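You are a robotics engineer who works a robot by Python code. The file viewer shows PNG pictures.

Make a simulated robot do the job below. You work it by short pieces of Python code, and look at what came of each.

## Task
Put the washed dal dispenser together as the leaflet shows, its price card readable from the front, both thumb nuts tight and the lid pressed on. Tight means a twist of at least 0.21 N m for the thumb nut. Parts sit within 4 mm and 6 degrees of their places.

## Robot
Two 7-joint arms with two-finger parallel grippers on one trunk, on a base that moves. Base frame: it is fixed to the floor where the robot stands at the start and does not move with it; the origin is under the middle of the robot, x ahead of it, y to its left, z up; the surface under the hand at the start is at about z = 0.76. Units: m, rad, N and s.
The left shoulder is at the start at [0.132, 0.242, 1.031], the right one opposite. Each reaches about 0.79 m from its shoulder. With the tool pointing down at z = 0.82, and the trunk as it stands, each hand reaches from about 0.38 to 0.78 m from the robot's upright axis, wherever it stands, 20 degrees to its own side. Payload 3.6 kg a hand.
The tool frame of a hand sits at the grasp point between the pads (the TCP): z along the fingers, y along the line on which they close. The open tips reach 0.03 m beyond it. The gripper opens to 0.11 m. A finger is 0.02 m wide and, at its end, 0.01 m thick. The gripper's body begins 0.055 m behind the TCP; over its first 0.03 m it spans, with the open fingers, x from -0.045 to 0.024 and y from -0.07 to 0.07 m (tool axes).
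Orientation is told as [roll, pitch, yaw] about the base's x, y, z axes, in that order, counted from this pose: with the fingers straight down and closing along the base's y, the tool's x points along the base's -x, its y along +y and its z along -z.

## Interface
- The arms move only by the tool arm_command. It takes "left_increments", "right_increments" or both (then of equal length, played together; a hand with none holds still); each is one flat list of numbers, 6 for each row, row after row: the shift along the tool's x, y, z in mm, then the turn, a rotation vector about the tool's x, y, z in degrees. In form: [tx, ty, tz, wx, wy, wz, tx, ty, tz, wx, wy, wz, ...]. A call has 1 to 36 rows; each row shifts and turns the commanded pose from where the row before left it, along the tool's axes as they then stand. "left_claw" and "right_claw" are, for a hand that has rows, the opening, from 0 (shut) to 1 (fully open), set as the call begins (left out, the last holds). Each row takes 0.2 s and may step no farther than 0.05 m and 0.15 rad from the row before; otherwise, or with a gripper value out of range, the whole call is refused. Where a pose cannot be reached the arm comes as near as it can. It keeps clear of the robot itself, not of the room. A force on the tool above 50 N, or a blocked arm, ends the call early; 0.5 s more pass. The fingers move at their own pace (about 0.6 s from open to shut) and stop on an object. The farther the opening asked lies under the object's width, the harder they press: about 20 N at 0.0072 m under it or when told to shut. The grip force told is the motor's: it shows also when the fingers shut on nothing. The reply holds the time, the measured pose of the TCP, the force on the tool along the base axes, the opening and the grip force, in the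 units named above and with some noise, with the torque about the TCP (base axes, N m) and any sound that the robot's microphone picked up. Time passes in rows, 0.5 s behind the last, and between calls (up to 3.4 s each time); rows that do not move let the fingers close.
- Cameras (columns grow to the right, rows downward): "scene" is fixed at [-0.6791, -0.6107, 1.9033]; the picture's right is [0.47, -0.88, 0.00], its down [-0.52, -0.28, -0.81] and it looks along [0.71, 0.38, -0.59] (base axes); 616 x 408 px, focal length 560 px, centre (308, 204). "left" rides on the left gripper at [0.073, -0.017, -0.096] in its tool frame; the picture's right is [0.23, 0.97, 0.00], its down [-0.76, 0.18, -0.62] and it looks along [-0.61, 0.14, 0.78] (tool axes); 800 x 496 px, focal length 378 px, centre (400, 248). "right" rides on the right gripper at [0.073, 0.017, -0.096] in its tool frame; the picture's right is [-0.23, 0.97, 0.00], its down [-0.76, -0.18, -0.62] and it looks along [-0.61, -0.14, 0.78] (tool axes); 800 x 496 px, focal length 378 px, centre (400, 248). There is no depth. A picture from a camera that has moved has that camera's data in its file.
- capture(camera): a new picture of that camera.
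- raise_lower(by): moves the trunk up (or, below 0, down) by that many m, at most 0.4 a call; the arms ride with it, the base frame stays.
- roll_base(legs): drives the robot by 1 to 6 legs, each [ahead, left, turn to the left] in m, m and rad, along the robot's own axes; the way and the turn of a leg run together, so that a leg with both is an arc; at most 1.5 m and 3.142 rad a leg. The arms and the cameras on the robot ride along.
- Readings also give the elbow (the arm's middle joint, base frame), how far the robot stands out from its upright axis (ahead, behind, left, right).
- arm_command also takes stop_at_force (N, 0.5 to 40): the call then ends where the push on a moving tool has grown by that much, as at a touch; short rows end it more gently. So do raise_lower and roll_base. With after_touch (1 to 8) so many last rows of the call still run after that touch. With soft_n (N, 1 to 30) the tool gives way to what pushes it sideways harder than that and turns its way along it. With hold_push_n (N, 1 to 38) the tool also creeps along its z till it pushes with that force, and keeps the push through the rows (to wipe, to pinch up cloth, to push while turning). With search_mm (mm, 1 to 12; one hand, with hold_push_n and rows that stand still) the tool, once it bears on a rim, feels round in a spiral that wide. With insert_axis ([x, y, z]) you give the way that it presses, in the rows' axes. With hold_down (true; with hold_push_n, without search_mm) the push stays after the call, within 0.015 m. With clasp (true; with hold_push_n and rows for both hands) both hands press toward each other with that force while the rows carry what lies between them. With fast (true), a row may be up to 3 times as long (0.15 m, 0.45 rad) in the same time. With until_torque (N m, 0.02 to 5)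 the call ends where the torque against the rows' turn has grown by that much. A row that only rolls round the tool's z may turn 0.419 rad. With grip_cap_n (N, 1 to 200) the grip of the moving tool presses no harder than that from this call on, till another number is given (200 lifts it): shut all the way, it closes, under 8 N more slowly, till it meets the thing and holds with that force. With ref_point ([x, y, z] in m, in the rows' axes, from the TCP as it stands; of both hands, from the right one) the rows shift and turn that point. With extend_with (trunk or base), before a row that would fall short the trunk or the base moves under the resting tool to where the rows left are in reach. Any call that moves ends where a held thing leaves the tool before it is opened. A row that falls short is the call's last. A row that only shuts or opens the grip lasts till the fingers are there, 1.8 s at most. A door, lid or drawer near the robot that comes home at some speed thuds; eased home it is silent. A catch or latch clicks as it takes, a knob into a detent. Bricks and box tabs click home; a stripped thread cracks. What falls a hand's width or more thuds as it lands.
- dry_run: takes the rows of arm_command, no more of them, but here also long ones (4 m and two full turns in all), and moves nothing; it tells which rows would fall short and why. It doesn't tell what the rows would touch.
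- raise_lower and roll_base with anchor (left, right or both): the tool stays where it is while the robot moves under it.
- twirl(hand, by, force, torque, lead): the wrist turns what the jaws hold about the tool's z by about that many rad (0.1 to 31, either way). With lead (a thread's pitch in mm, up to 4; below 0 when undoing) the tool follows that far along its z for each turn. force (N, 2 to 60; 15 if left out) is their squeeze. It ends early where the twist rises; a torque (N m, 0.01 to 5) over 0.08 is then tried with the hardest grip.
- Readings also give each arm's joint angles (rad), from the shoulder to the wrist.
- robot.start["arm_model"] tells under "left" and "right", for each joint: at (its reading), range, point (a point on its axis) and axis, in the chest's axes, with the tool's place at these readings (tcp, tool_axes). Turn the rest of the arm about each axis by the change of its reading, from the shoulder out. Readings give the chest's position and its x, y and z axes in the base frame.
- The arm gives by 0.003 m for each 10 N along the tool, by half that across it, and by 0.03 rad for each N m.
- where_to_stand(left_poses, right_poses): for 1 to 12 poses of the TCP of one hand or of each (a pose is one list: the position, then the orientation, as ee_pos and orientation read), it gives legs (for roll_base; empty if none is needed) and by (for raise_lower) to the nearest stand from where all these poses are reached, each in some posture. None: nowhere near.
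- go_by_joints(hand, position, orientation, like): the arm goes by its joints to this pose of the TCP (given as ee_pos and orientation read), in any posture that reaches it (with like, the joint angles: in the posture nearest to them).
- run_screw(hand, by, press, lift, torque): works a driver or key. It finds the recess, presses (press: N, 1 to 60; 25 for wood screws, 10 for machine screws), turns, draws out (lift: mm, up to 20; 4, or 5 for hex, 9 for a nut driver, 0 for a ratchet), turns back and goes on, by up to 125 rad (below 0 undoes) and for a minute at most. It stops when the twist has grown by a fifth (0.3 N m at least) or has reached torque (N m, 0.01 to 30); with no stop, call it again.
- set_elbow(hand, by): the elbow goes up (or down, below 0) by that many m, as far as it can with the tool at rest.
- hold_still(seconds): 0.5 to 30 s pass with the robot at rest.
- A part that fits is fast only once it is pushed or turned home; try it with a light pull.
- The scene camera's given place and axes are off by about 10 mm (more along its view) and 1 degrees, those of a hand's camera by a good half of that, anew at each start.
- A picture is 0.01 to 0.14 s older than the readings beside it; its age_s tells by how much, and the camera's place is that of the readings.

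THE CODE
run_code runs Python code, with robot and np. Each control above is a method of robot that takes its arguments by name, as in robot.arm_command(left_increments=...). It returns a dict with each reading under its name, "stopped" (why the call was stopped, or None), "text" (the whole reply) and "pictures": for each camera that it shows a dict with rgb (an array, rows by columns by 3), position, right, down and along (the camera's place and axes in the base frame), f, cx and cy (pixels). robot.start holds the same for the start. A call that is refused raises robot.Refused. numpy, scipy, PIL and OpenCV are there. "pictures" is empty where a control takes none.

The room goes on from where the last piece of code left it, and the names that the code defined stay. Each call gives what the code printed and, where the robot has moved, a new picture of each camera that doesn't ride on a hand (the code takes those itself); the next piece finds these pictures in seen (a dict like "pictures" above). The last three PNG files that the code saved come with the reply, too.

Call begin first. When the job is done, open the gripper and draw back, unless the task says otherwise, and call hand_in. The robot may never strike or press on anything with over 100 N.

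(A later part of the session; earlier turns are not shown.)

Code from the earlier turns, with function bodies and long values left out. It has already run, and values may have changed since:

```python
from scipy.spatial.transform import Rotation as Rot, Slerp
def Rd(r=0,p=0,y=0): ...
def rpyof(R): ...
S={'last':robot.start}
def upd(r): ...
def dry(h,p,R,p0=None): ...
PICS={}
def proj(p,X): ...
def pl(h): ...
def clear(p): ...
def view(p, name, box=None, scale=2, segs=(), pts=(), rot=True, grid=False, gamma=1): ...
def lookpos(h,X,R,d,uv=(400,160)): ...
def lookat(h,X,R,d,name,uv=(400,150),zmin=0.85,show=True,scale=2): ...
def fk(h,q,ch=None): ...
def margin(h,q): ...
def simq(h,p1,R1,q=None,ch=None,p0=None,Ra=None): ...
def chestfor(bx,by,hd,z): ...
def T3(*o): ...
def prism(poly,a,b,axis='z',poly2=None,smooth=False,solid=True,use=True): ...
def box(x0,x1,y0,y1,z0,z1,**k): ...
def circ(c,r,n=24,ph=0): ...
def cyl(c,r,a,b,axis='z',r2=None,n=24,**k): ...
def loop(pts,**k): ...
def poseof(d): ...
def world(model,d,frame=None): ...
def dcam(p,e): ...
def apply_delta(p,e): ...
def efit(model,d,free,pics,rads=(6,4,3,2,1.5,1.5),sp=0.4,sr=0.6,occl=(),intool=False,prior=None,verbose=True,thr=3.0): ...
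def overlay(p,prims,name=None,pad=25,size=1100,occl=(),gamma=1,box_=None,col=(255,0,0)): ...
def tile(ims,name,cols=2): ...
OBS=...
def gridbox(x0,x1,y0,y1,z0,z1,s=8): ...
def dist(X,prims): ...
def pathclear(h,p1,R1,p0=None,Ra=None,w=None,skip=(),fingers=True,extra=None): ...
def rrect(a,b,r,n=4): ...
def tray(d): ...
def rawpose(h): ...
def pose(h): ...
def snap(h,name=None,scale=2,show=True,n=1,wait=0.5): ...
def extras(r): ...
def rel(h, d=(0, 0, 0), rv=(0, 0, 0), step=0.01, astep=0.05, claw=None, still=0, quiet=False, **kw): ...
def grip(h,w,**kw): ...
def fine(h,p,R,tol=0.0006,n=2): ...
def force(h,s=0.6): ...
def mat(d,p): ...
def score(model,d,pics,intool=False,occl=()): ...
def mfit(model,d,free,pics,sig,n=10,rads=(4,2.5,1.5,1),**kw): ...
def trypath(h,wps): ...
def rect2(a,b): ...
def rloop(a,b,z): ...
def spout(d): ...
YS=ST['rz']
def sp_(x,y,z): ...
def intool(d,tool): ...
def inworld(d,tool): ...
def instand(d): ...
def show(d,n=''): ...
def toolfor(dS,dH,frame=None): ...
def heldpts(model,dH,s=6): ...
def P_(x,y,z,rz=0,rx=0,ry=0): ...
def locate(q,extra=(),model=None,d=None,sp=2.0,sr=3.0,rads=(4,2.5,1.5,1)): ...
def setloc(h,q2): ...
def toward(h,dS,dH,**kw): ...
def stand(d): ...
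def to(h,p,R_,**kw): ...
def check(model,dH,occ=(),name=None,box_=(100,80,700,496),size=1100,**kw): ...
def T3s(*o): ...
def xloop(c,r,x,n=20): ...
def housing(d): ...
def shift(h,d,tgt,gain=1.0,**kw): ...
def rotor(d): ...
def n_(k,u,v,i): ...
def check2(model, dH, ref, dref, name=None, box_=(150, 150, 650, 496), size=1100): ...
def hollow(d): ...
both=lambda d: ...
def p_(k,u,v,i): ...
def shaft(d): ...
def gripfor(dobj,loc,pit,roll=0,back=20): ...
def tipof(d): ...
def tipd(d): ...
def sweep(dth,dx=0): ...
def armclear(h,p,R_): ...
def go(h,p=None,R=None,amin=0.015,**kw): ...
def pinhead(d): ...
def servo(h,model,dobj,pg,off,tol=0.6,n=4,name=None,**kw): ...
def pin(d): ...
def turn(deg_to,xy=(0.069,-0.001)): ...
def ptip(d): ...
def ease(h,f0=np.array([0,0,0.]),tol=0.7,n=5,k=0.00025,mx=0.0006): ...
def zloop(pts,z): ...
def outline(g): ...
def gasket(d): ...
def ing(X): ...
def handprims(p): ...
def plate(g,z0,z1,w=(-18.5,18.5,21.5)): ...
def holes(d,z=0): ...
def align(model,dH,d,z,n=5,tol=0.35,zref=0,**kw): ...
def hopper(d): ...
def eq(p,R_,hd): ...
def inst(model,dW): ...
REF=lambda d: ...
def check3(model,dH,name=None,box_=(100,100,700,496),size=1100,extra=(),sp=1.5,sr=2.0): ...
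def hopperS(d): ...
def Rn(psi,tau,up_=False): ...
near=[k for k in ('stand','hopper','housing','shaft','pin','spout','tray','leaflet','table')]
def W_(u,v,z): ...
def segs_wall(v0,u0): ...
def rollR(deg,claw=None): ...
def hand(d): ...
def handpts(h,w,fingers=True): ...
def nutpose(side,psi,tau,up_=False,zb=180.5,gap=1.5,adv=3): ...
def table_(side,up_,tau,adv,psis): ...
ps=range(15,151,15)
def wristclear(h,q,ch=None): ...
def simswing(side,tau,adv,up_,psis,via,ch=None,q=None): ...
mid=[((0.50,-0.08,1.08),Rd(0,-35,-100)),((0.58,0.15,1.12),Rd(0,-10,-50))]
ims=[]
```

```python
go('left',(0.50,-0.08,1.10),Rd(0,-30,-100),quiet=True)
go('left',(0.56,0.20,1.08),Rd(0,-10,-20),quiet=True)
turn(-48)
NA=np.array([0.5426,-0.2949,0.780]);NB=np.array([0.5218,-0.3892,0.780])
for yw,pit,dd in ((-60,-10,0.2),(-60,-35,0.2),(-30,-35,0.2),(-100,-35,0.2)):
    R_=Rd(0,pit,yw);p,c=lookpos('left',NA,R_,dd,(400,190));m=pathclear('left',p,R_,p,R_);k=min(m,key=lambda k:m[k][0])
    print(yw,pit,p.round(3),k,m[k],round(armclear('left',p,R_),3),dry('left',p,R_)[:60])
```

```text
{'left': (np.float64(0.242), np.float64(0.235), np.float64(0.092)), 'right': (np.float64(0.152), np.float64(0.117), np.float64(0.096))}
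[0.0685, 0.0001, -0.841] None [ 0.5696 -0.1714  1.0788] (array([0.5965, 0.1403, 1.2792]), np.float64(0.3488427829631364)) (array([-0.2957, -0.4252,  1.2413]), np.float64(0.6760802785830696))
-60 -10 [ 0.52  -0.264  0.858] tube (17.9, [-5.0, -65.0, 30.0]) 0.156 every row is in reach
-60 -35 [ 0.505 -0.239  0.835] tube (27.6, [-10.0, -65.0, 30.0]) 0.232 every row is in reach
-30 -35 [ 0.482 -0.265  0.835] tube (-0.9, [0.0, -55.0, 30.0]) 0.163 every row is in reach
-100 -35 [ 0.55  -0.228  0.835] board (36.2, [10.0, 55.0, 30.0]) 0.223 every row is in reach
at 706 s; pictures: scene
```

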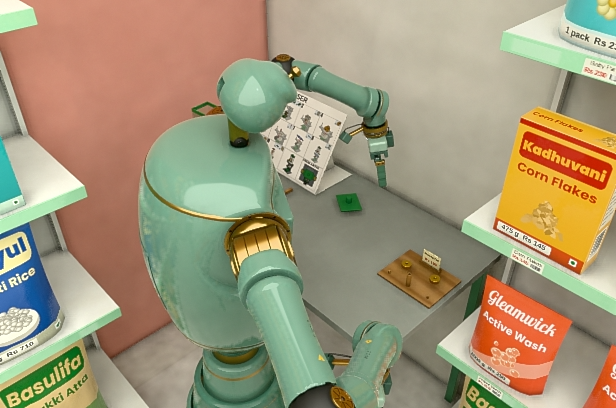

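```python
go('left',(0.53,-0.22,0.93),Rd(0,-20,-50),quiet=True)
lookat('left',NA,Rd(0,-15,-62),0.205,'y1',uv=(400,190),zmin=0.82,scale=2)
lookat('left',NA,Rd(0,-42,-62),0.20,'y2',uv=(400,190),zmin=0.81,scale=2)
lookat('left',NA,Rd(0,-35,-105),0.20,'y3',uv=(400,190),zmin=0.81,scale=2)
```

```text
left t 708.6 pos [0.5152, -0.256, 0.8577] rpy [  0.2 -14.8 -62.1] F [0.0, -1.1, -0.3] T [0.01, -0.02, 0.03] w 0.1099 gf 0.0 stopped: None
   elbow [0.5756 0.0391 1.1632] 0.337 q [1.351, 0.628, -1.831, 1.676, 1.335, -1.201, 1.347]
left t 710.6 pos [0.5056, -0.2323, 0.826] rpy [ -0.2 -41.8 -61.8] F [0.1, -0.1, 0.0] T [0.04, 0.0, 0.03] w 0.1099 gf 0.1 stopped: None
   elbow [0.5584 0.1117 1.1017] 0.376 q [1.025, 0.773, -1.754, 1.859, 0.368, -1.065, 1.773]
left t 713.7 pos [0.5556, -0.2289, 0.8335] rpy [   0.1  -35.2 -105.5] F [0.5, 0.4, -0.3] T [-0.03, 0.04, -0.01] w 0.1099 gf 0.1 stopped: None
   elbow [0.5863 0.0375 1.2303] 0.326 q [1.663, 0.625, -2.562, 1.555, 0.628, 0.065, 0.867]
at 714 s; pictures: scene, y1.png, y2.png, y3.png
```

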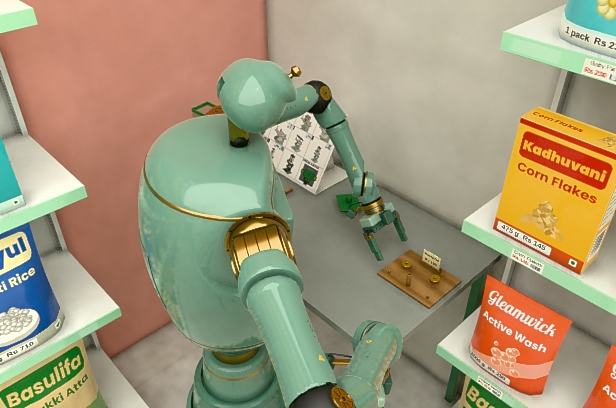

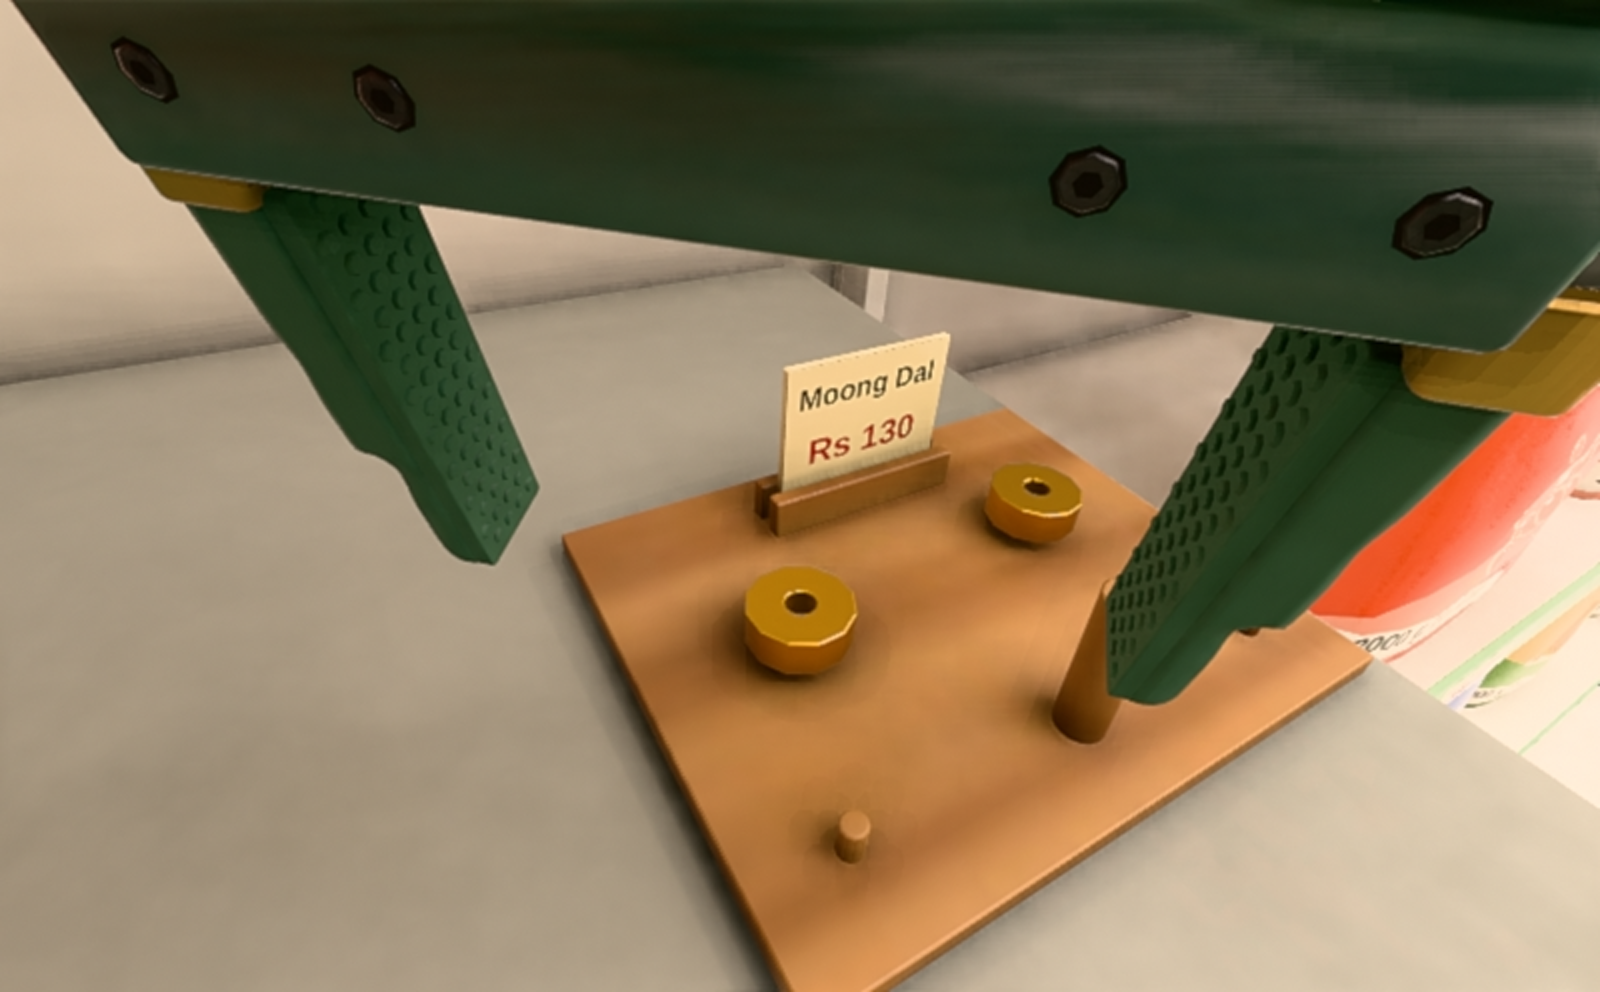

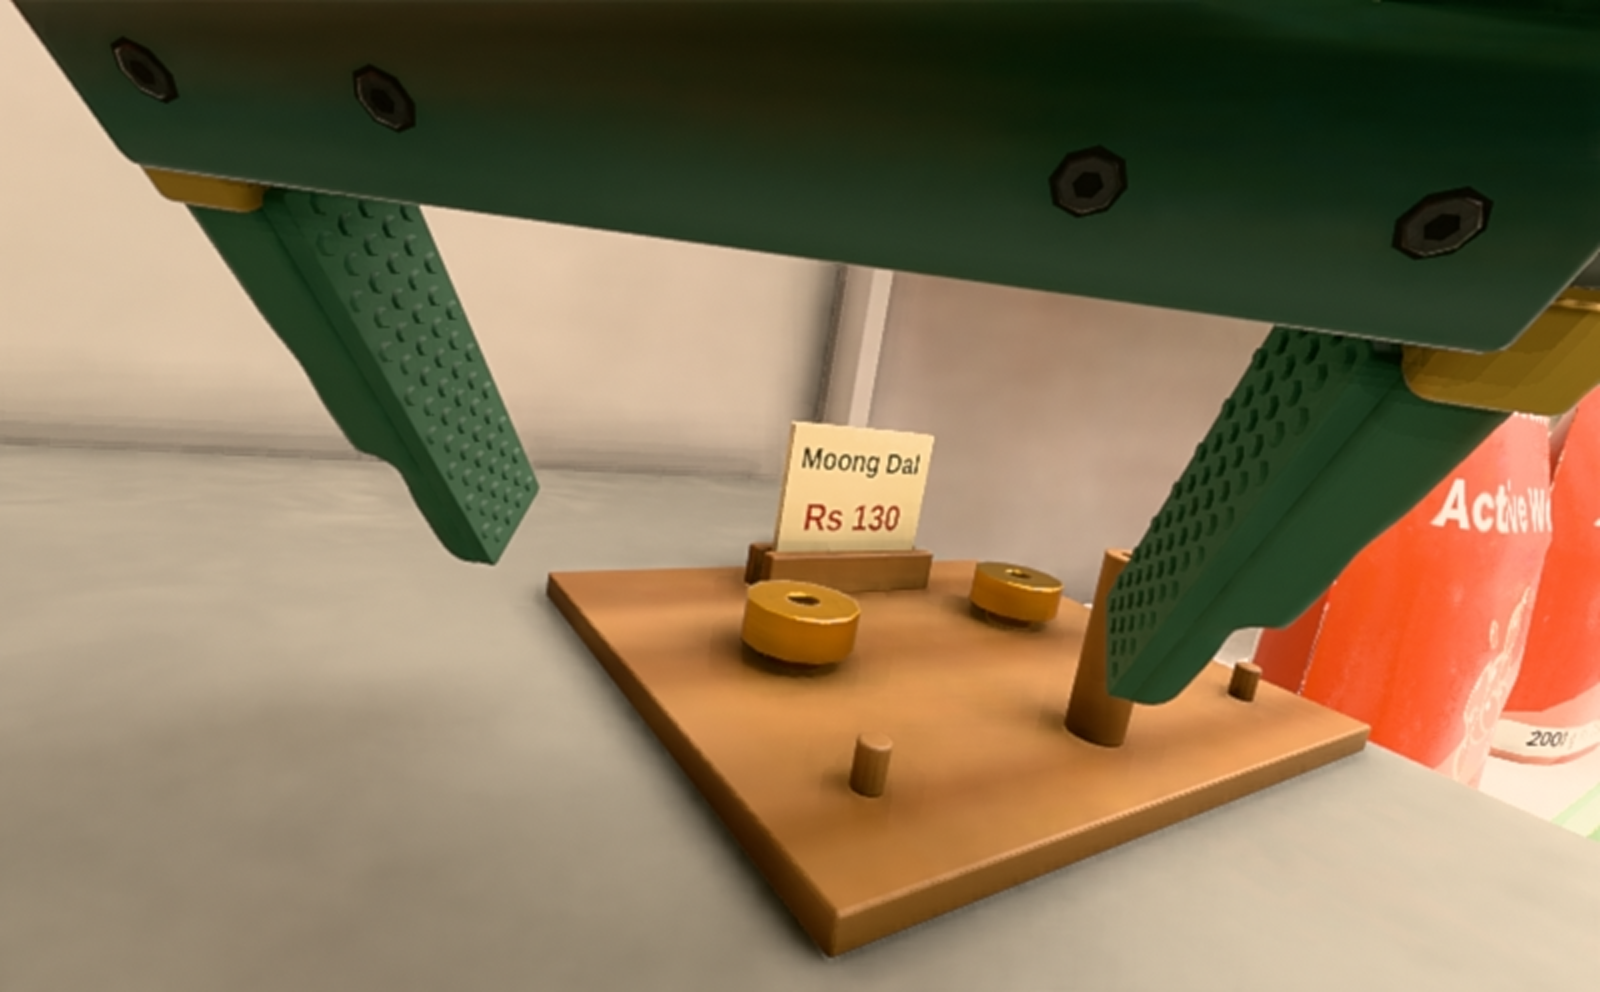

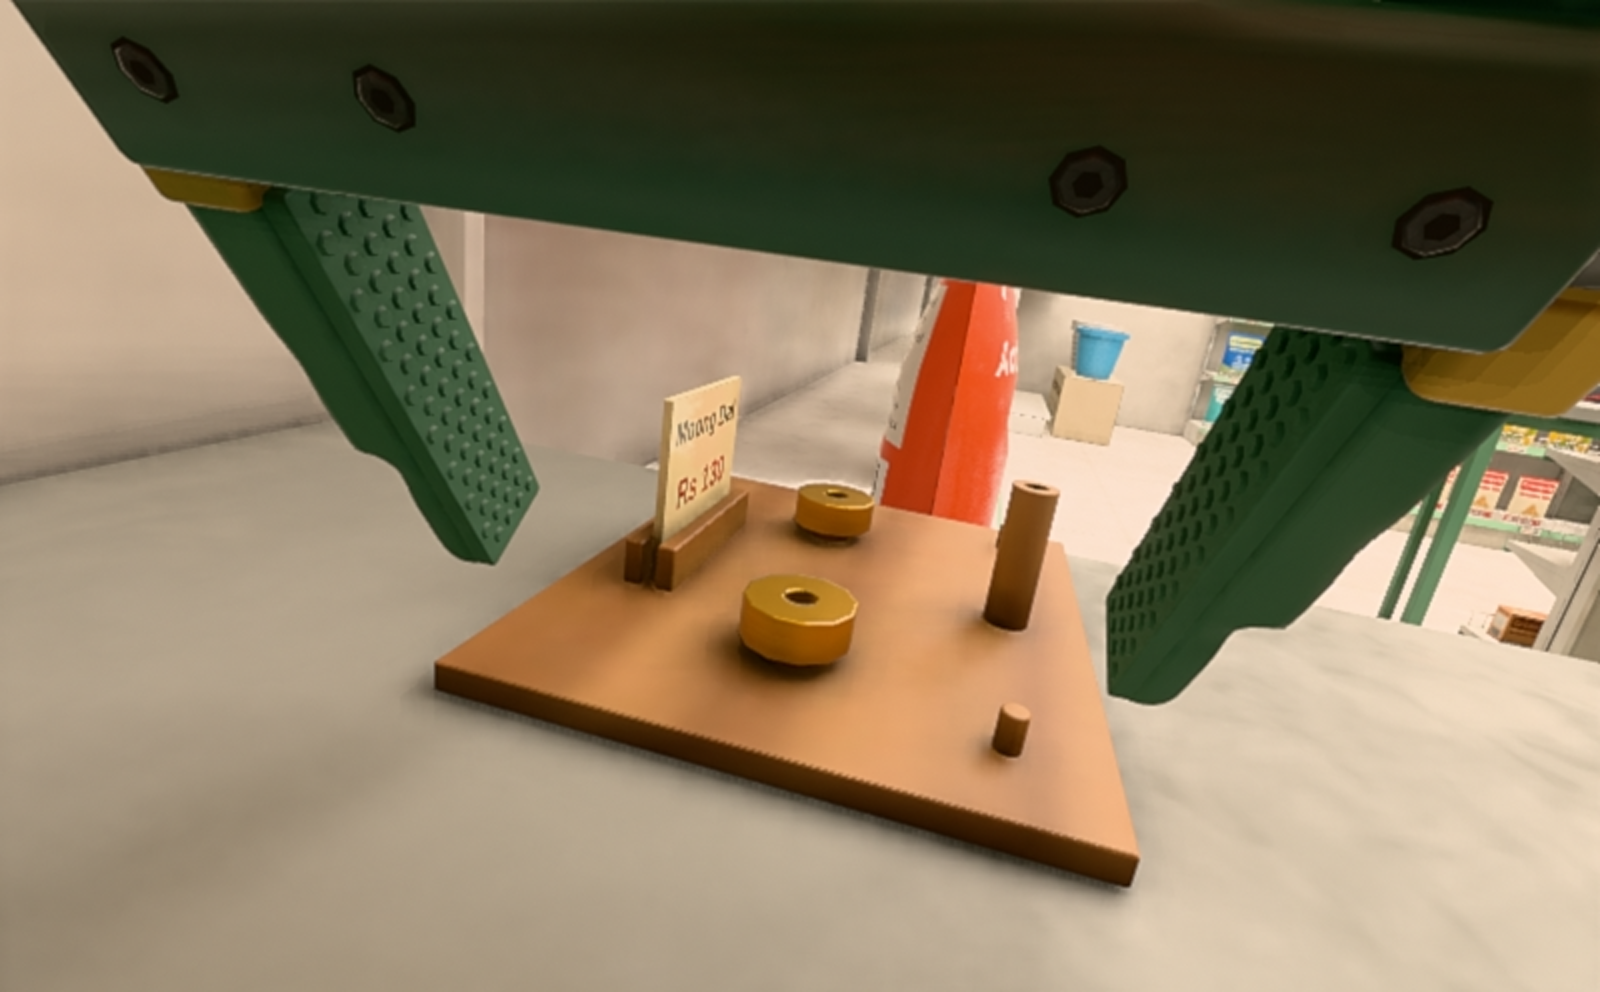

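```python
P3=dict(
 cA=T3(('y1',563,537),('y2',549,574),('y3',437,662)),
 cB=T3(('y2',837,919),('y3',1139,856)),
 cC=T3(('y1',1371,658),('y2',1371,729),('y3',1064,544)),
 cD=T3(('y1',1005,408),('y3',757,482)),
 nA=T3(('y1',800,601),('y2',803,598),('y3',801,596)),
 nB=T3(('y1',1036,486),('y2',1019,573),('y3',835,494)),
 peg=T3(('y1',854,824),('y2',875,738),('y3',1014,711)),
 k1=T3(('y1',789,370),('y2',797,423),('y3',671,401)),
 k2=T3(('y1',950,335),('y2',935,436),('y3',742,377)),
 s1=T3(('y1',778,501),('y2',771,556),('y3',672,553)),
 s2=T3(('y1',950,455),('y2',933,554),('y3',748,494)))
for k,v in P3.items(): print(k,(v[0]*1000).round(1),v[1])
ims=[]
for k in ['y1','y2','y3']:
    for X in (NA,NB):
        uv=np.array([800,496])-proj(PICS[k],np.array(X));u,v=np.clip(uv,[40,40],[760,456]).astype(int)
        ims.append(view(PICS[k],None,(u-40,v-40,u+40,v+40),scale=7.5,gamma=0.55))
tile(ims,'nuts',cols=3)
```

```text
cA [ 625.6 -277.2  767.6] [0.6 0.3 0.6]
cB [ 480.6 -227.6  767.6] [0.4 0.4]
cC [ 418.8 -405.6  767.7] [0.2 0.2 0.1]
cD [ 551.7 -428.6  778.6] [5.1 5.1]
nA [ 542.1 -294.6  784.5] [0.4 0.4 0.1]
nB [ 521.3 -389.2  784.3] [0.5 0.4 0.2]
peg [ 495.9 -258.9  777.7] [0.9 0.6 0.4]
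k1 [ 581.6 -331.9  823.8] [0.3 0.3 0.1]
k2 [ 561.3 -387.1  824.3] [0.2 0.2 0.1]
s1 [ 577.6 -324.7  781.4] [0.8 0.7 0.7]
s2 [ 553.9 -389.   781.1] [0.7 0.7 0.5]
at 714 s; pictures: nuts.png
```

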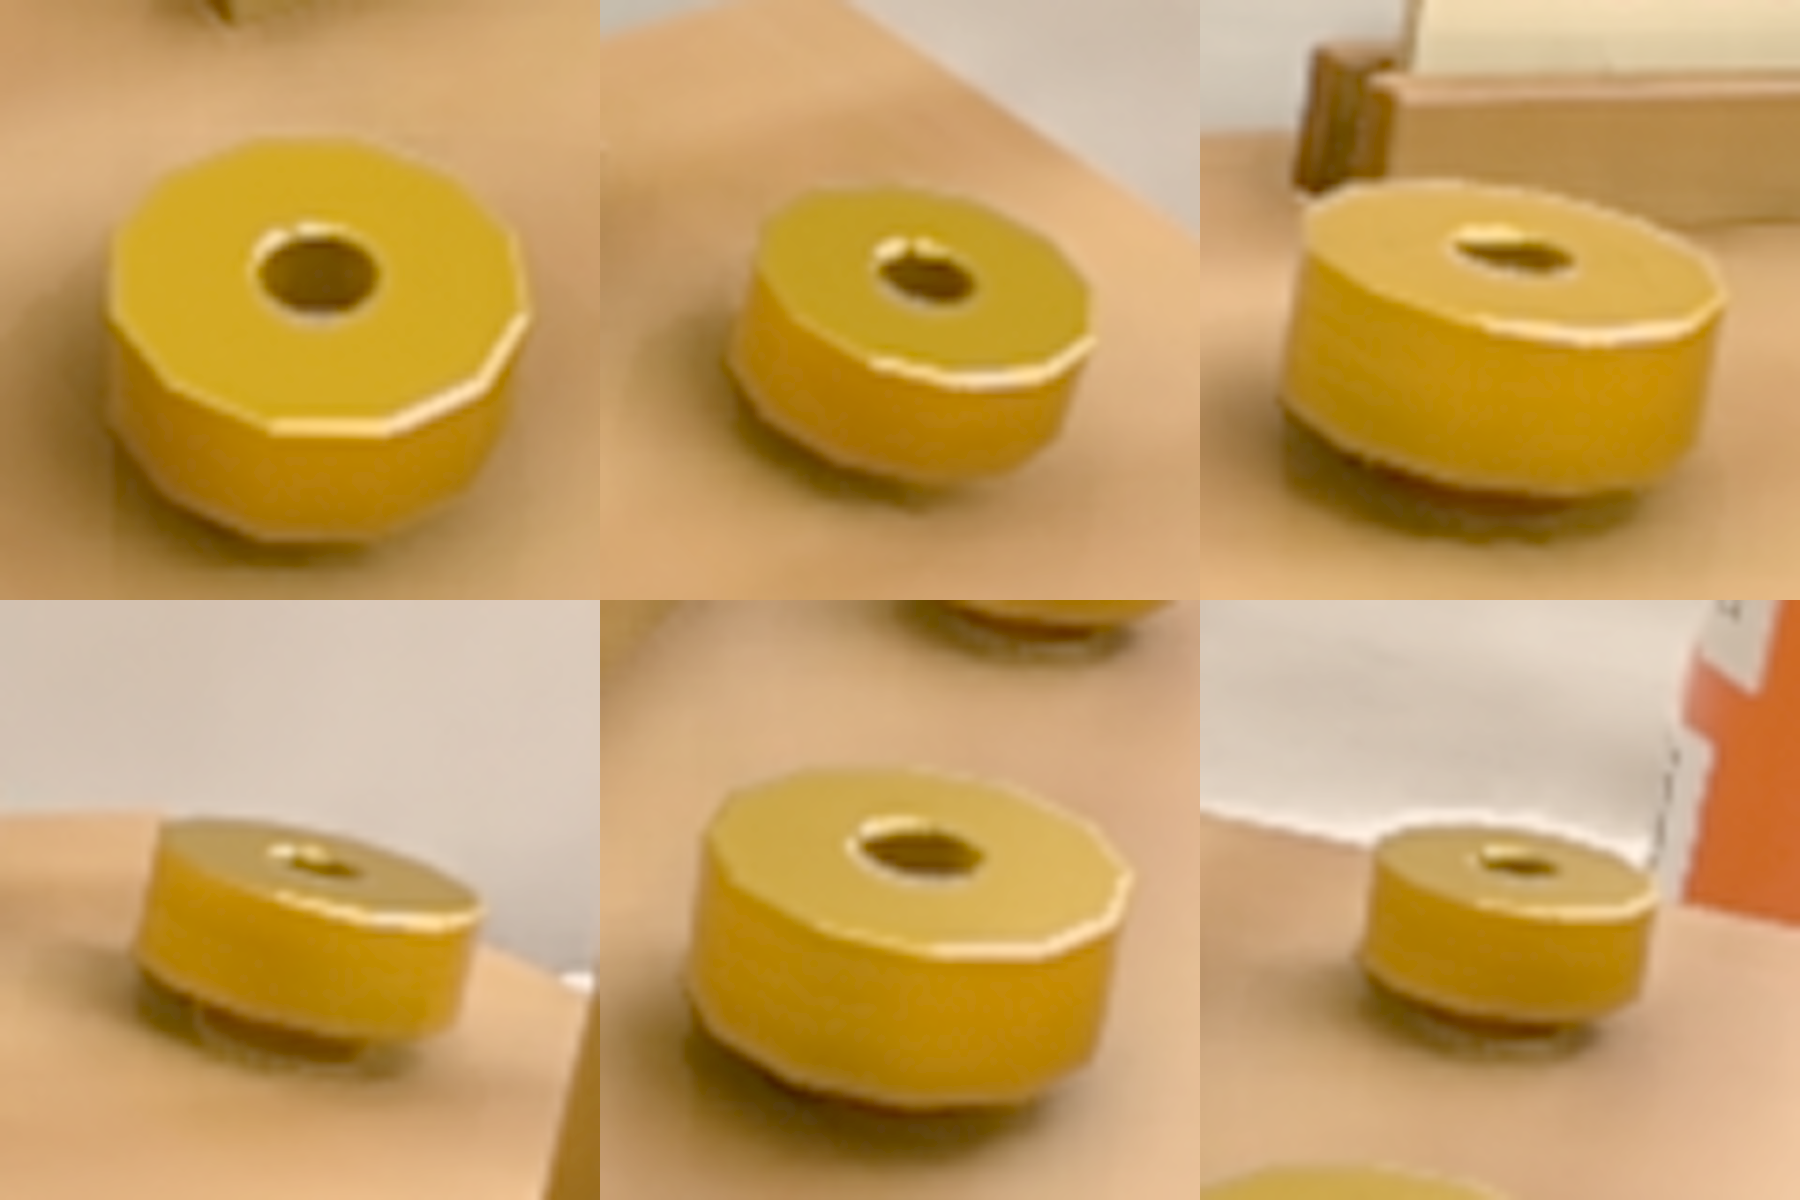

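```python
BD=dict(x=480.6,y=-227.6,z=767.6,rz=-18.9)
def inb(X): t,R_=poseof(BD);return ((np.array(X)-t)@R_*1000).round(1)
for k,v in P3.items(): print(k,inb(v[0]))
print(inb((0.4736,-0.3257,0.811)))
def nutprims(c,ph,g,z=0):
    return [prism(circ(c,g.R,12,np.radians(ph)),z+g.h0,z+g.h,smooth=True),cyl(c,g.rb,z,z+g.h0,use=False),zloop(circ(c,g.ri,16),z+g.h)]
def boardm(d):
    g=type('g',(),d)
    o=[box(0,g.L,-g.W,0,-6.4,0),box(g.s0,g.s1,g.sy1,g.sy0,0,g.sh),box(g.s2,g.s3,g.sy1,g.sy0,0,g.sh),cyl((g.tx,g.ty),g.tr,0,g.th),cyl((g.px,g.py),g.pr,0,g.ph)]
    o+=nutprims((g.ax,g.ay),g.aph,g)+nutprims((g.bx,g.by),g.bph,g)
    o+=[prism([(g.k0,0),(g.k0+g.kt,0),(g.k1+g.kt,g.kh),(g.k1,g.kh)],g.ky1,g.ky0,axis='y')]
    return o
BD.update(L=153.2,W=188.4,s0=123.2,s1=127.2,s2=131.2,s3=135.2,sy0=-60.5,sy1=-129,sh=13.7,tx=25.2,ty=-95,tr=6.5,th=43.5,px=24.6,py=-24.7,pr=3,ph=10,ax=79.9,ay=-43.5,bx=90.9,by=-139.7,aph=0,bph=0,R=14.5,h0=4.5,h=16.8,rb=8,ri=4,k0=128.5,k1=128.8,kt=2.2,kh=56.4,ky0=-66,ky1=-124.8)
pics=[PICS[k] for k in ('y1','y2','y3')]
fr1=['x','y','z','rz','L','W','s0','s1','s2','s3','sy0','sy1','sh','tx','ty','tr','th','px','py','ax','ay','bx','by','aph','bph','R','h0','h','ri','k0','k1','kt','kh','ky0','ky1']
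BD,pp=mfit(boardm,BD,fr1,pics,dict(aph=10,bph=10),n=8,rads=(3,2,1.5,1),prior=dict(aph=15,bph=15,s1=1,s2=1,s3=1,kt=1))
tile([overlay(p,world(boardm,BD),None,size=950,box_=(330,150,560,360)) for p in pp],'bd',cols=2)
```

```text
cA [153.3   0.1  -0. ]
cB [-0. -0. -0.]
cC [  -0.8 -188.4    0.1]
cD [ 132.4 -167.1   11. ]
nA [ 79.9 -43.5  16.9]
nB [  90.9 -139.7   16.7]
peg [ 24.6 -24.7  10.1]
k1 [129.3 -65.9  56.2]
k2 [ 128.  -124.8   56.7]
s1 [123.2 -60.4  13.8]
s2 [ 121.7 -129.    13.5]
[ 25.2 -95.1  43.4]
score 0.56 x=480.29 y=-226.59 z=768.41 rz=-18.88 L=153.44 W=188.93 s0=121.12 s1=127.30 s2=132.35 s3=136.79 sy0=-60.26 sy1=-128.85 sh=13.46 tx=24.38 ty=-95.15 tr=6.80 th=43.68 px=24.51 py=-24.72 ax=79.56 ay=-43.74 bx=89.97 by=-139.01 aph=-12.53 bph=-5.27 R=14.93 h0=5.15 h=15.87 ri=3.91 k0=127.63 k1=127.65 kt=0.04 kh=57.92 ky0=-65.13 ky1=-124.47
at 714 s; pictures: bd.png
```

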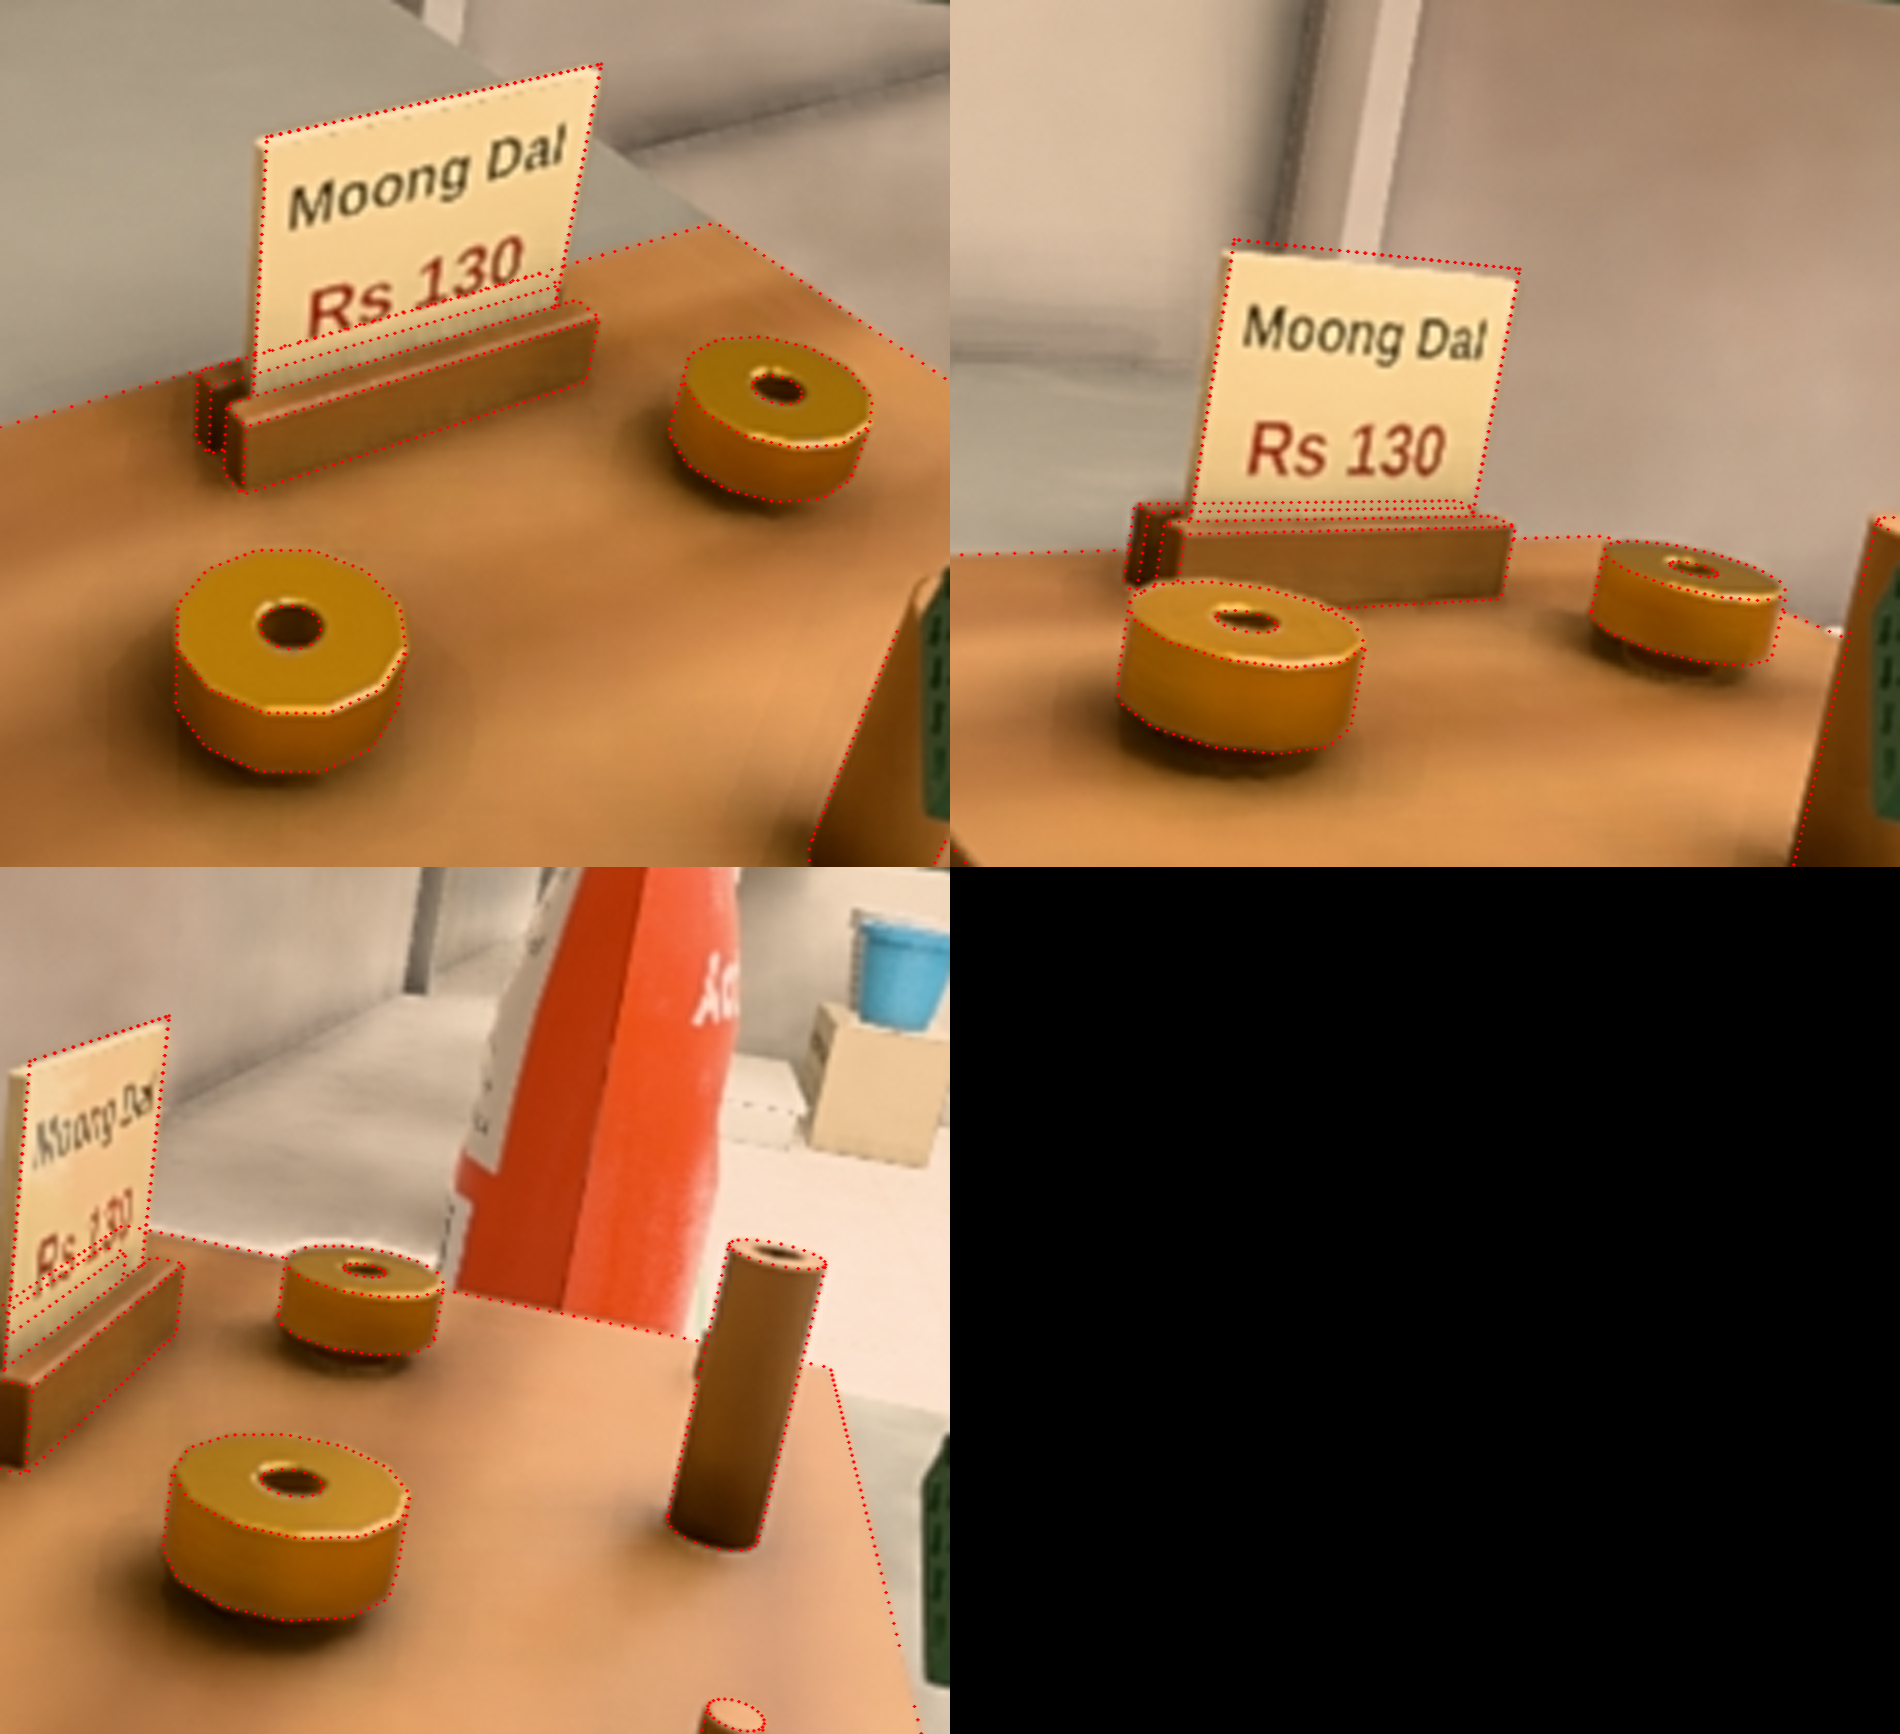

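```python
BD.update(kt=3.0,k0=127.8,k1=127.8,kh=56)
BD,pp=efit(boardm,BD,fr1,pics,rads=(1.5,1.5,1),prior=dict(aph=15,bph=15,s1=1,s2=1,s3=1,kt=0.5,k0=1,k1=1))
for k,p in zip(('y1','y2','y3'),pp): PICS[k+'c']=p
def nut(d):
    g=type('g',(),d);return nutprims((0,0),0,g)
NP=dict(R=BD['R'],h0=BD['h0'],h=BD['h'],rb=8,ri=BD['ri'])
def nutw(k):
    c=mat(BD,(BD[k+'x'],BD[k+'y'],0))*1000;return dict(NP,x=c[0],y=c[1],z=c[2],rz=BD['rz']+BD[k+'ph'],rx=0,ry=0)
NAW,NBW=nutw('a'),nutw('b');show(NAW);show(NBW)
wb=world(boardm,BD)
OBS['board']=wb[:3]+[wb[4]];OBS['tube']=[wb[3]];OBS['nutA']=wb[5:7];OBS['nutB']=wb[8:10];OBS['card']=wb[11:]
def pickpose(dn,yaw,tau,up_,gap=2.5,adv=-3):
    R_=Rd(0,tau if up_ else -tau,yaw);c=np.array([-10 if up_ else 10,0,30])/1000
    f=Rot.from_euler('z',yaw+(180 if up_ else 0),degrees=True).apply([1,0,0])
    return mat(dn,(0,0,gap))+f*adv/1000-R_@c,R_
for yw in (-226.4,-196.4,-166.4,-256.4):
    p,R_=pickpose(NAW,yw,35,True)
    m=pathclear('left',p,R_,p+[0,0,0.05],R_,w=0.05,skip=('nutA',));print(yw,sorted([(v[0],k) for k,v in m.items()])[:3])
    trypath('left',[((0.53,-0.22,0.92),Rd(0,-10,-105)),((0.53,-0.24,0.92),Rd(0,10,-150)),(p+[0,0,0.06],R_),(p,R_)])
```

```text
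n 2056 med 0.23 x=480.28(0.24) y=-226.78(0.30) z=768.18(0.35) rz=-18.86(0.04) L=153.72(0.36) W=189.40(0.48) s0=121.39(0.30) s1=127.59(0.33) s2=132.38(0.41) s3=137.10(0.37) sy0=-60.47(0.22) sy1=-129.23(0.44) sh=13.38(0.13) tx=24.36(0.10) ty=-95.54(0.29) tr=6.83(0.07) th=43.70(0.18) px=24.57(0.11) py=-24.74(0.13) ax=79.67(0.21) ay=-43.88(0.16) bx=90.05(0.26) by=-139.39(0.38) aph=-12.42(1.53) bph=-5.71(2.64) R=14.98(0.07) h0=5.13(0.12) h=15.88(0.10) ri=3.94(0.10) k0=127.85(0.35) k1=127.95(0.33) kt=2.85(0.12) kh=56.26(0.17) ky0=-65.29(0.20) ky1=-124.86(0.36)
 x=541.49 y=-294.06 z=768.18 rx=0.00 ry=0.00 rz=-31.27
 x=520.45 y=-387.79 z=768.18 rx=0.00 ry=0.00 rz=-24.56
-226.4 [(2.5, 'board'), (10.7, 'table'), (23.6, 'tube')]
[ 0.53 -0.22  0.92] ok False min clear 0.326 margin 0.00 elbow [0.568 0.005 1.321] [ 1.99  0.5  -2.57  1.77 -1.54  0.63  3.  ]
[ 0.53 -0.24  0.92] ok True min clear 0.334 margin 0.00 elbow [ 0.528 -0.064  1.322] [ 1.96  0.24 -2.57  1.6  -1.57  0.96  2.24]
[ 0.533 -0.285  0.861] ok True min clear 0.340 margin 0.00 elbow [ 0.537 -0.064  1.256] [ 1.75  0.26 -2.57  1.7  -2.81  0.9   1.98]
[ 0.533 -0.285  0.801] ok False min clear 0.341 margin 0.00 elbow [ 0.527 -0.071  1.203] [ 1.58  0.22 -2.57  1.52 -2.86  0.86  2.03]
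-196.4 [(2.5, 'board'), (10.7, 'table'), (13.5, 'tube')]
[ 0.53 -0.22  0.92] ok False min clear 0.326 margin 0.00 elbow [0.568 0.005 1.321] [ 1.99  0.5  -2.57  1.77 -1.54  0.63  3.  ]
[ 0.53 -0.24  0.92] ok True min clear 0.334 margin 0.00 elbow [ 0.528 -0.064  1.322] [ 1.96  0.24 -2.57  1.6  -1.57  0.96  2.24]
[ 0.53  -0.291  0.861] ok True min clear 0.351 margin 0.00 elbow [ 0.497 -0.109  1.253] [ 1.74  0.07 -2.57  1.55 -2.43  1.12  2.14]
[ 0.53  -0.291  0.801] ok True min clear 0.355 margin 0.00 elbow [ 0.488 -0.11   1.197] [ 1.56  0.04 -2.57  1.36 -2.49  1.09  2.14]
-166.4 [(2.5, 'board'), (10.7, 'table'), (12.7, 'tube')]
[ 0.53 -0.22  0.92] ok False min clear 0.326 margin 0.00 elbow [0.568 0.005 1.321] [ 1.99  0.5  -2.57  1.77 -1.54  0.63  3.  ]
[ 0.53 -0.24  0.92] ok True min clear 0.334 margin 0.00 elbow [ 0.528 -0.064  1.322] [ 1.96  0.24 -2.57  1.6  -1.57  0.96  2.24]
[ 0.53  -0.297  0.861] ok True min clear 0.338 margin 0.00 elbow [ 0.462 -0.137  1.236] [ 1.68 -0.07 -2.57  1.24 -2.02  1.29  2.16]
[ 0.53  -0.297  0.801] ok True min clear 0.318 margin 0.00 elbow [ 0.448 -0.135  1.176] [ 1.49 -0.1  -2.57  1.02 -2.07  1.27  2.13]
-256.4 [(2.5, 'board'), (10.7, 'table'), (23.5, 'card')]
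[ 0.53 -0.22  0.92] ok False min clear 0.326 margin 0.00 elbow [0.568 0.005 1.321] [ 1.99  0.5  -2.57  1.77 -1.54  0.63  3.  ]
[ 0.53 -0.24  0.92] ok True min clear 0.334 margin 0.00 elbow [ 0.528 -0.064  1.322] [ 1.96  0.24 -2.57  1.6  -1.57  0.96  2.24]
[ 0.539 -0.282  0.861] ok True min clear 0.327 margin 0.00 elbow [0.574 0.004 1.235] [ 1.67  0.52 -2.43  1.68 -2.86  0.52  1.49]
[ 0.539 -0.282  0.801] ok False min clear 0.331 margin 0.00 elbow [0.566 0.021 1.161] [ 1.38  0.55 -2.19  1.5  -2.86  0.52  1.26]
at 714 s; pictures: none, as the robot has not moved
```

```python
q0=np.array([1.62,1.173,-1.323,1.328,2.286,-2.201,0.81])
for hd,z in ((-7.2,1.2),(-7.2,1.256),(-15,1.2),(0,1.2)):
    print('--',hd,z);ch=chestfor(0.066,0.002,hd,z)
    simswing(-1,30,-5,False,[30,60,90,105],[((0.58,0.25,1.05),Rd(0,-15,10))],ch,q0)
qy2=np.array([1.025,0.773,-1.754,1.859,0.368,-1.065,1.773])
for yw in (-46.3,-76.3):
    p,R_=pickpose(NAW,yw,30,False,adv=-5)
    m=pathclear('left',p,R_,p+[0,0,0.05],R_,w=0.045,skip=('nutA',));print(yw,sorted([(v[0],k) for k,v in m.items()])[:3])
    o=simq('left',p,R_,qy2);print(o[-1][0].round(2),o[-1][1])
```

```text
-- -7.2 1.2
-1 30 False 30 ok True margin 0.40 fore 0.160 wrist 0.375 elbow [0.28  0.522 1.175] wr [0.49  0.326 1.137] [ 1.38  1.38 -1.44  2.1   1.37 -1.48  1.67]
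-1 30 False 60 ok True margin 0.42 fore 0.206 wrist 0.411 elbow [0.328 0.495 1.166] wr [0.519 0.279 1.137] [ 1.44  1.2  -1.48  2.02  1.54 -1.93  2.39]
-1 30 False 90 ok False margin 0.00 fore 0.260 wrist 0.413 elbow [0.372 0.462 1.18 ] wr [0.567 0.252 1.138] [ 1.61  1.03 -1.66  1.83  1.86 -2.19  3.  ]
-1 30 False 105 ok False margin 0.00 fore 0.333 wrist 0.385 elbow [0.405 0.399 1.297] wr [0.594 0.249 1.138] [ 2.21  0.72 -2.55  1.7   2.06 -1.62  3.  ]
-- -7.2 1.256
-1 30 False 30 ok True margin 0.54 fore 0.182 wrist 0.375 elbow [0.28  0.511 1.21 ] wr [0.49  0.326 1.137] [ 1.21  1.28 -1.48  1.95  1.21 -1.34  1.65]
-1 30 False 60 ok True margin 0.57 fore 0.217 wrist 0.411 elbow [0.321 0.482 1.198] wr [0.519 0.279 1.137] [ 1.26  1.11 -1.49  1.87  1.37 -1.77  2.33]
-1 30 False 90 ok True margin 0.10 fore 0.259 wrist 0.413 elbow [0.36  0.446 1.196] wr [0.567 0.252 1.138] [ 1.33  0.95 -1.53  1.66  1.66 -2.09  2.9 ]
-1 30 False 105 ok False margin 0.00 fore 0.325 wrist 0.385 elbow [0.394 0.411 1.27 ] wr [0.594 0.249 1.138] [ 1.75  0.79 -2.16  1.52  1.9  -1.79  3.  ]
-- -15 1.2
-1 30 False 30 ok True margin 0.30 fore 0.174 wrist 0.375 elbow [0.282 0.519 1.196] wr [0.49  0.326 1.137] [ 1.42  1.62 -1.53  2.2   1.34 -1.4   1.67]
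-1 30 False 60 ok True margin 0.32 fore 0.216 wrist 0.411 elbow [0.333 0.497 1.182] wr [0.519 0.279 1.137] [ 1.44  1.44 -1.52  2.14  1.52 -1.87  2.41]
-1 30 False 90 ok False margin 0.00 fore 0.268 wrist 0.413 elbow [0.38  0.468 1.189] wr [0.567 0.252 1.138] [ 1.65  1.27 -1.72  1.96  1.85 -2.17  3.  ]
-1 30 False 105 ok False margin 0.00 fore 0.309 wrist 0.383 elbow [0.413 0.422 1.283] wr [0.596 0.243 1.146] [ 2.3   1.   -2.57  1.84  2.   -1.75  3.  ]
-- 0 1.2
-1 30 False 30 ok True margin 0.51 fore 0.149 wrist 0.375 elbow [0.274 0.518 1.157] wr [0.49  0.326 1.137] [ 1.39  1.16 -1.4   1.99  1.39 -1.54  1.63]
-1 30 False 60 ok True margin 0.53 fore 0.197 wrist 0.411 elbow [0.32  0.489 1.156] wr [0.519 0.279 1.137] [ 1.46  0.99 -1.47  1.9   1.54 -1.95  2.35]
-1 30 False 90 ok True margin 0.04 fore 0.248 wrist 0.413 elbow [0.36  0.453 1.169] wr [0.567 0.252 1.138] [ 1.57  0.82 -1.59  1.69  1.84 -2.22  2.96]
-1 30 False 105 ok False margin 0.00 fore 0.325 wrist 0.385 elbow [0.388 0.407 1.264] wr [0.594 0.249 1.138] [ 2.01  0.62 -2.27  1.55  2.06 -1.78  3.  ]
-46.3 [(2.5, 'board'), (10.7, 'table'), (25.8, 'tube')]
[ 1.1   0.52 -1.71  1.49  0.82 -1.16  1.75] True
-76.3 [(2.5, 'board'), (10.7, 'table'), (23.1, 'card')]
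[ 1.3   0.58 -2.01  1.48  0.88 -0.63  1.16] True
at 714 s; pictures: none, as the robot has not moved
```

```python
a,b=pose('left')
go('left',a+[-0.005,0,0.03],b)
pg,Rg=pickpose(NAW,-46.3,32,False,adv=-4.5)
trypath('left',[(pg+[0,0,0.06],Rg)])
r=upd(robot.go_by_joints(hand='left',position=(pg+[-0.01,0.03,0.10]).tolist(),orientation=rpyof(Rg).tolist(),like=[1.2,0.55,-1.71,1.7,0.82,-1.16,1.75])) if False else None
print(dry('left',pg+[0,0,0.06],Rg))
```

```text
left t 715.2 pos [0.551, -0.2286, 0.8644] rpy [   0.2  -35.9 -105.5] F [-0.3, 0.7, 0.2] T [-0.01, 0.02, 0.0] w 0.1099 gf 0.1 stopped: None
   elbow [0.5898 0.0482 1.2531] 0.326 q [1.77, 0.665, -2.58, 1.672, 0.15, 0.019, 1.382]
[ 0.533 -0.285  0.861] ok False min clear 0.326 margin 0.00 elbow [ 0.557 -0.029  1.226] [ 1.65  0.4  -2.34  1.69  0.93 -0.99  2.17]
every row is in reach
at 715 s; pictures: scene
```

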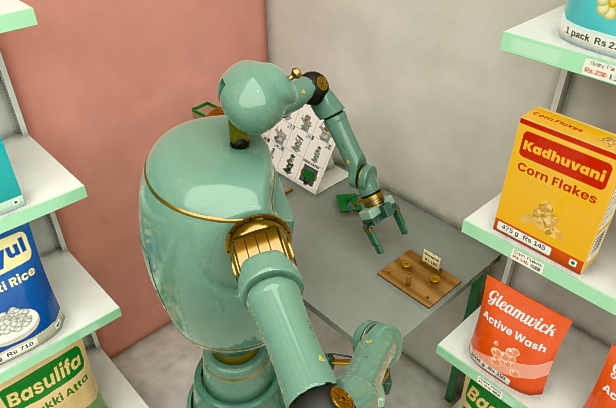

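```python
r=upd(robot.set_elbow(hand='left',by=-0.05));print(r['left_joint angles'],r['stopped'],pose('left')[0]);extras(r)
trypath('left',[(pg+[0,0,0.06],Rg)])
go('left',pg+[0,0,0.06],Rg,claw=0.45)
```

```text
[1.768, 0.663, -2.58, 1.667, 0.152, 0.023, 1.379] None [ 0.5511 -0.2295  0.8631]
   | left hand out of reach, approached as far as the arm can: row 1
[ 0.533 -0.285  0.861] ok False min clear 0.326 margin 0.00 elbow [ 0.558 -0.029  1.225] [ 1.65  0.41 -2.34  1.69  0.93 -0.99  2.17]
left t 719.0 pos [0.5324, -0.2842, 0.8625] rpy [ -0.1 -31.7 -46.1] F [0.0, 0.4, 0.0] T [-0.02, -0.01, -0.02] w 0.0494 gf 0.1 stopped: None
   elbow [0.5693 0.0102 1.1744] 0.333 q [1.433, 0.545, -2.012, 1.696, 0.941, -1.18, 1.984]
at 719 s; pictures: scene
```

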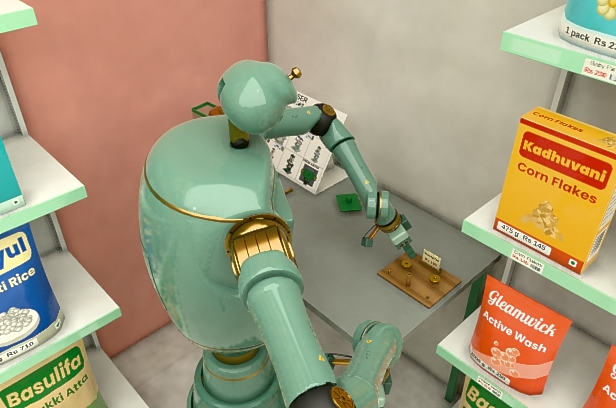

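```python
go('left',pg+[0,0,0.02],Rg,step=0.01,quiet=True,minc=4)
q2,e=servo('left',boardm,BD,pg,np.array([0,0,0.02]),tol=0.5,name='n1')
r=to('left',pg,Rg,step=0.003,stop_at_force=2.5,still=1);assert not r['stopped']
q2,e=servo('left',boardm,BD,pg,np.zeros(3),tol=0.5,name='n1')
overlay(q2,world(boardm,BD),'n1',box_=(280,150,560,400),size=1100);print(np.degrees(rpyof(q2['tool'][1])))
```

```text
locate: shift [-1.9 -0.1 -0.2] turn [0.04 0.01 0.04] score 0.51
  err [-0.04  0.75 -0.11]
locate: shift [-1.1  1.4 -0.4] turn [0.05 0.   0.04] score 0.51
  err [0.21 0.08 0.39]
left t 724.1 pos [0.5354, -0.2849, 0.8019] rpy [  0.4 -32.2 -46.8] F [-0.5, -0.6, 0.0] T [0.02, -0.01, 0.01] w 0.0494 gf 0.1 stopped: None
locate: shift [-1.   0.4 -0.5] turn [0.01 0.01 0.04] score 0.51
  err [-0.17 -0.59  0.19]
locate: shift [-1.6  0.   0.7] turn [0.03 0.01 0.04] score 0.51
  err [0.63 0.11 0.65]
locate: shift [-0.9  0.9  0.2] turn [0.02 0.02 0.04] score 0.53
  err [-0.43 -0.1   0.14]
[  0.436  -32.269  -46.8446]
at 727 s; pictures: scene, n1.png
```

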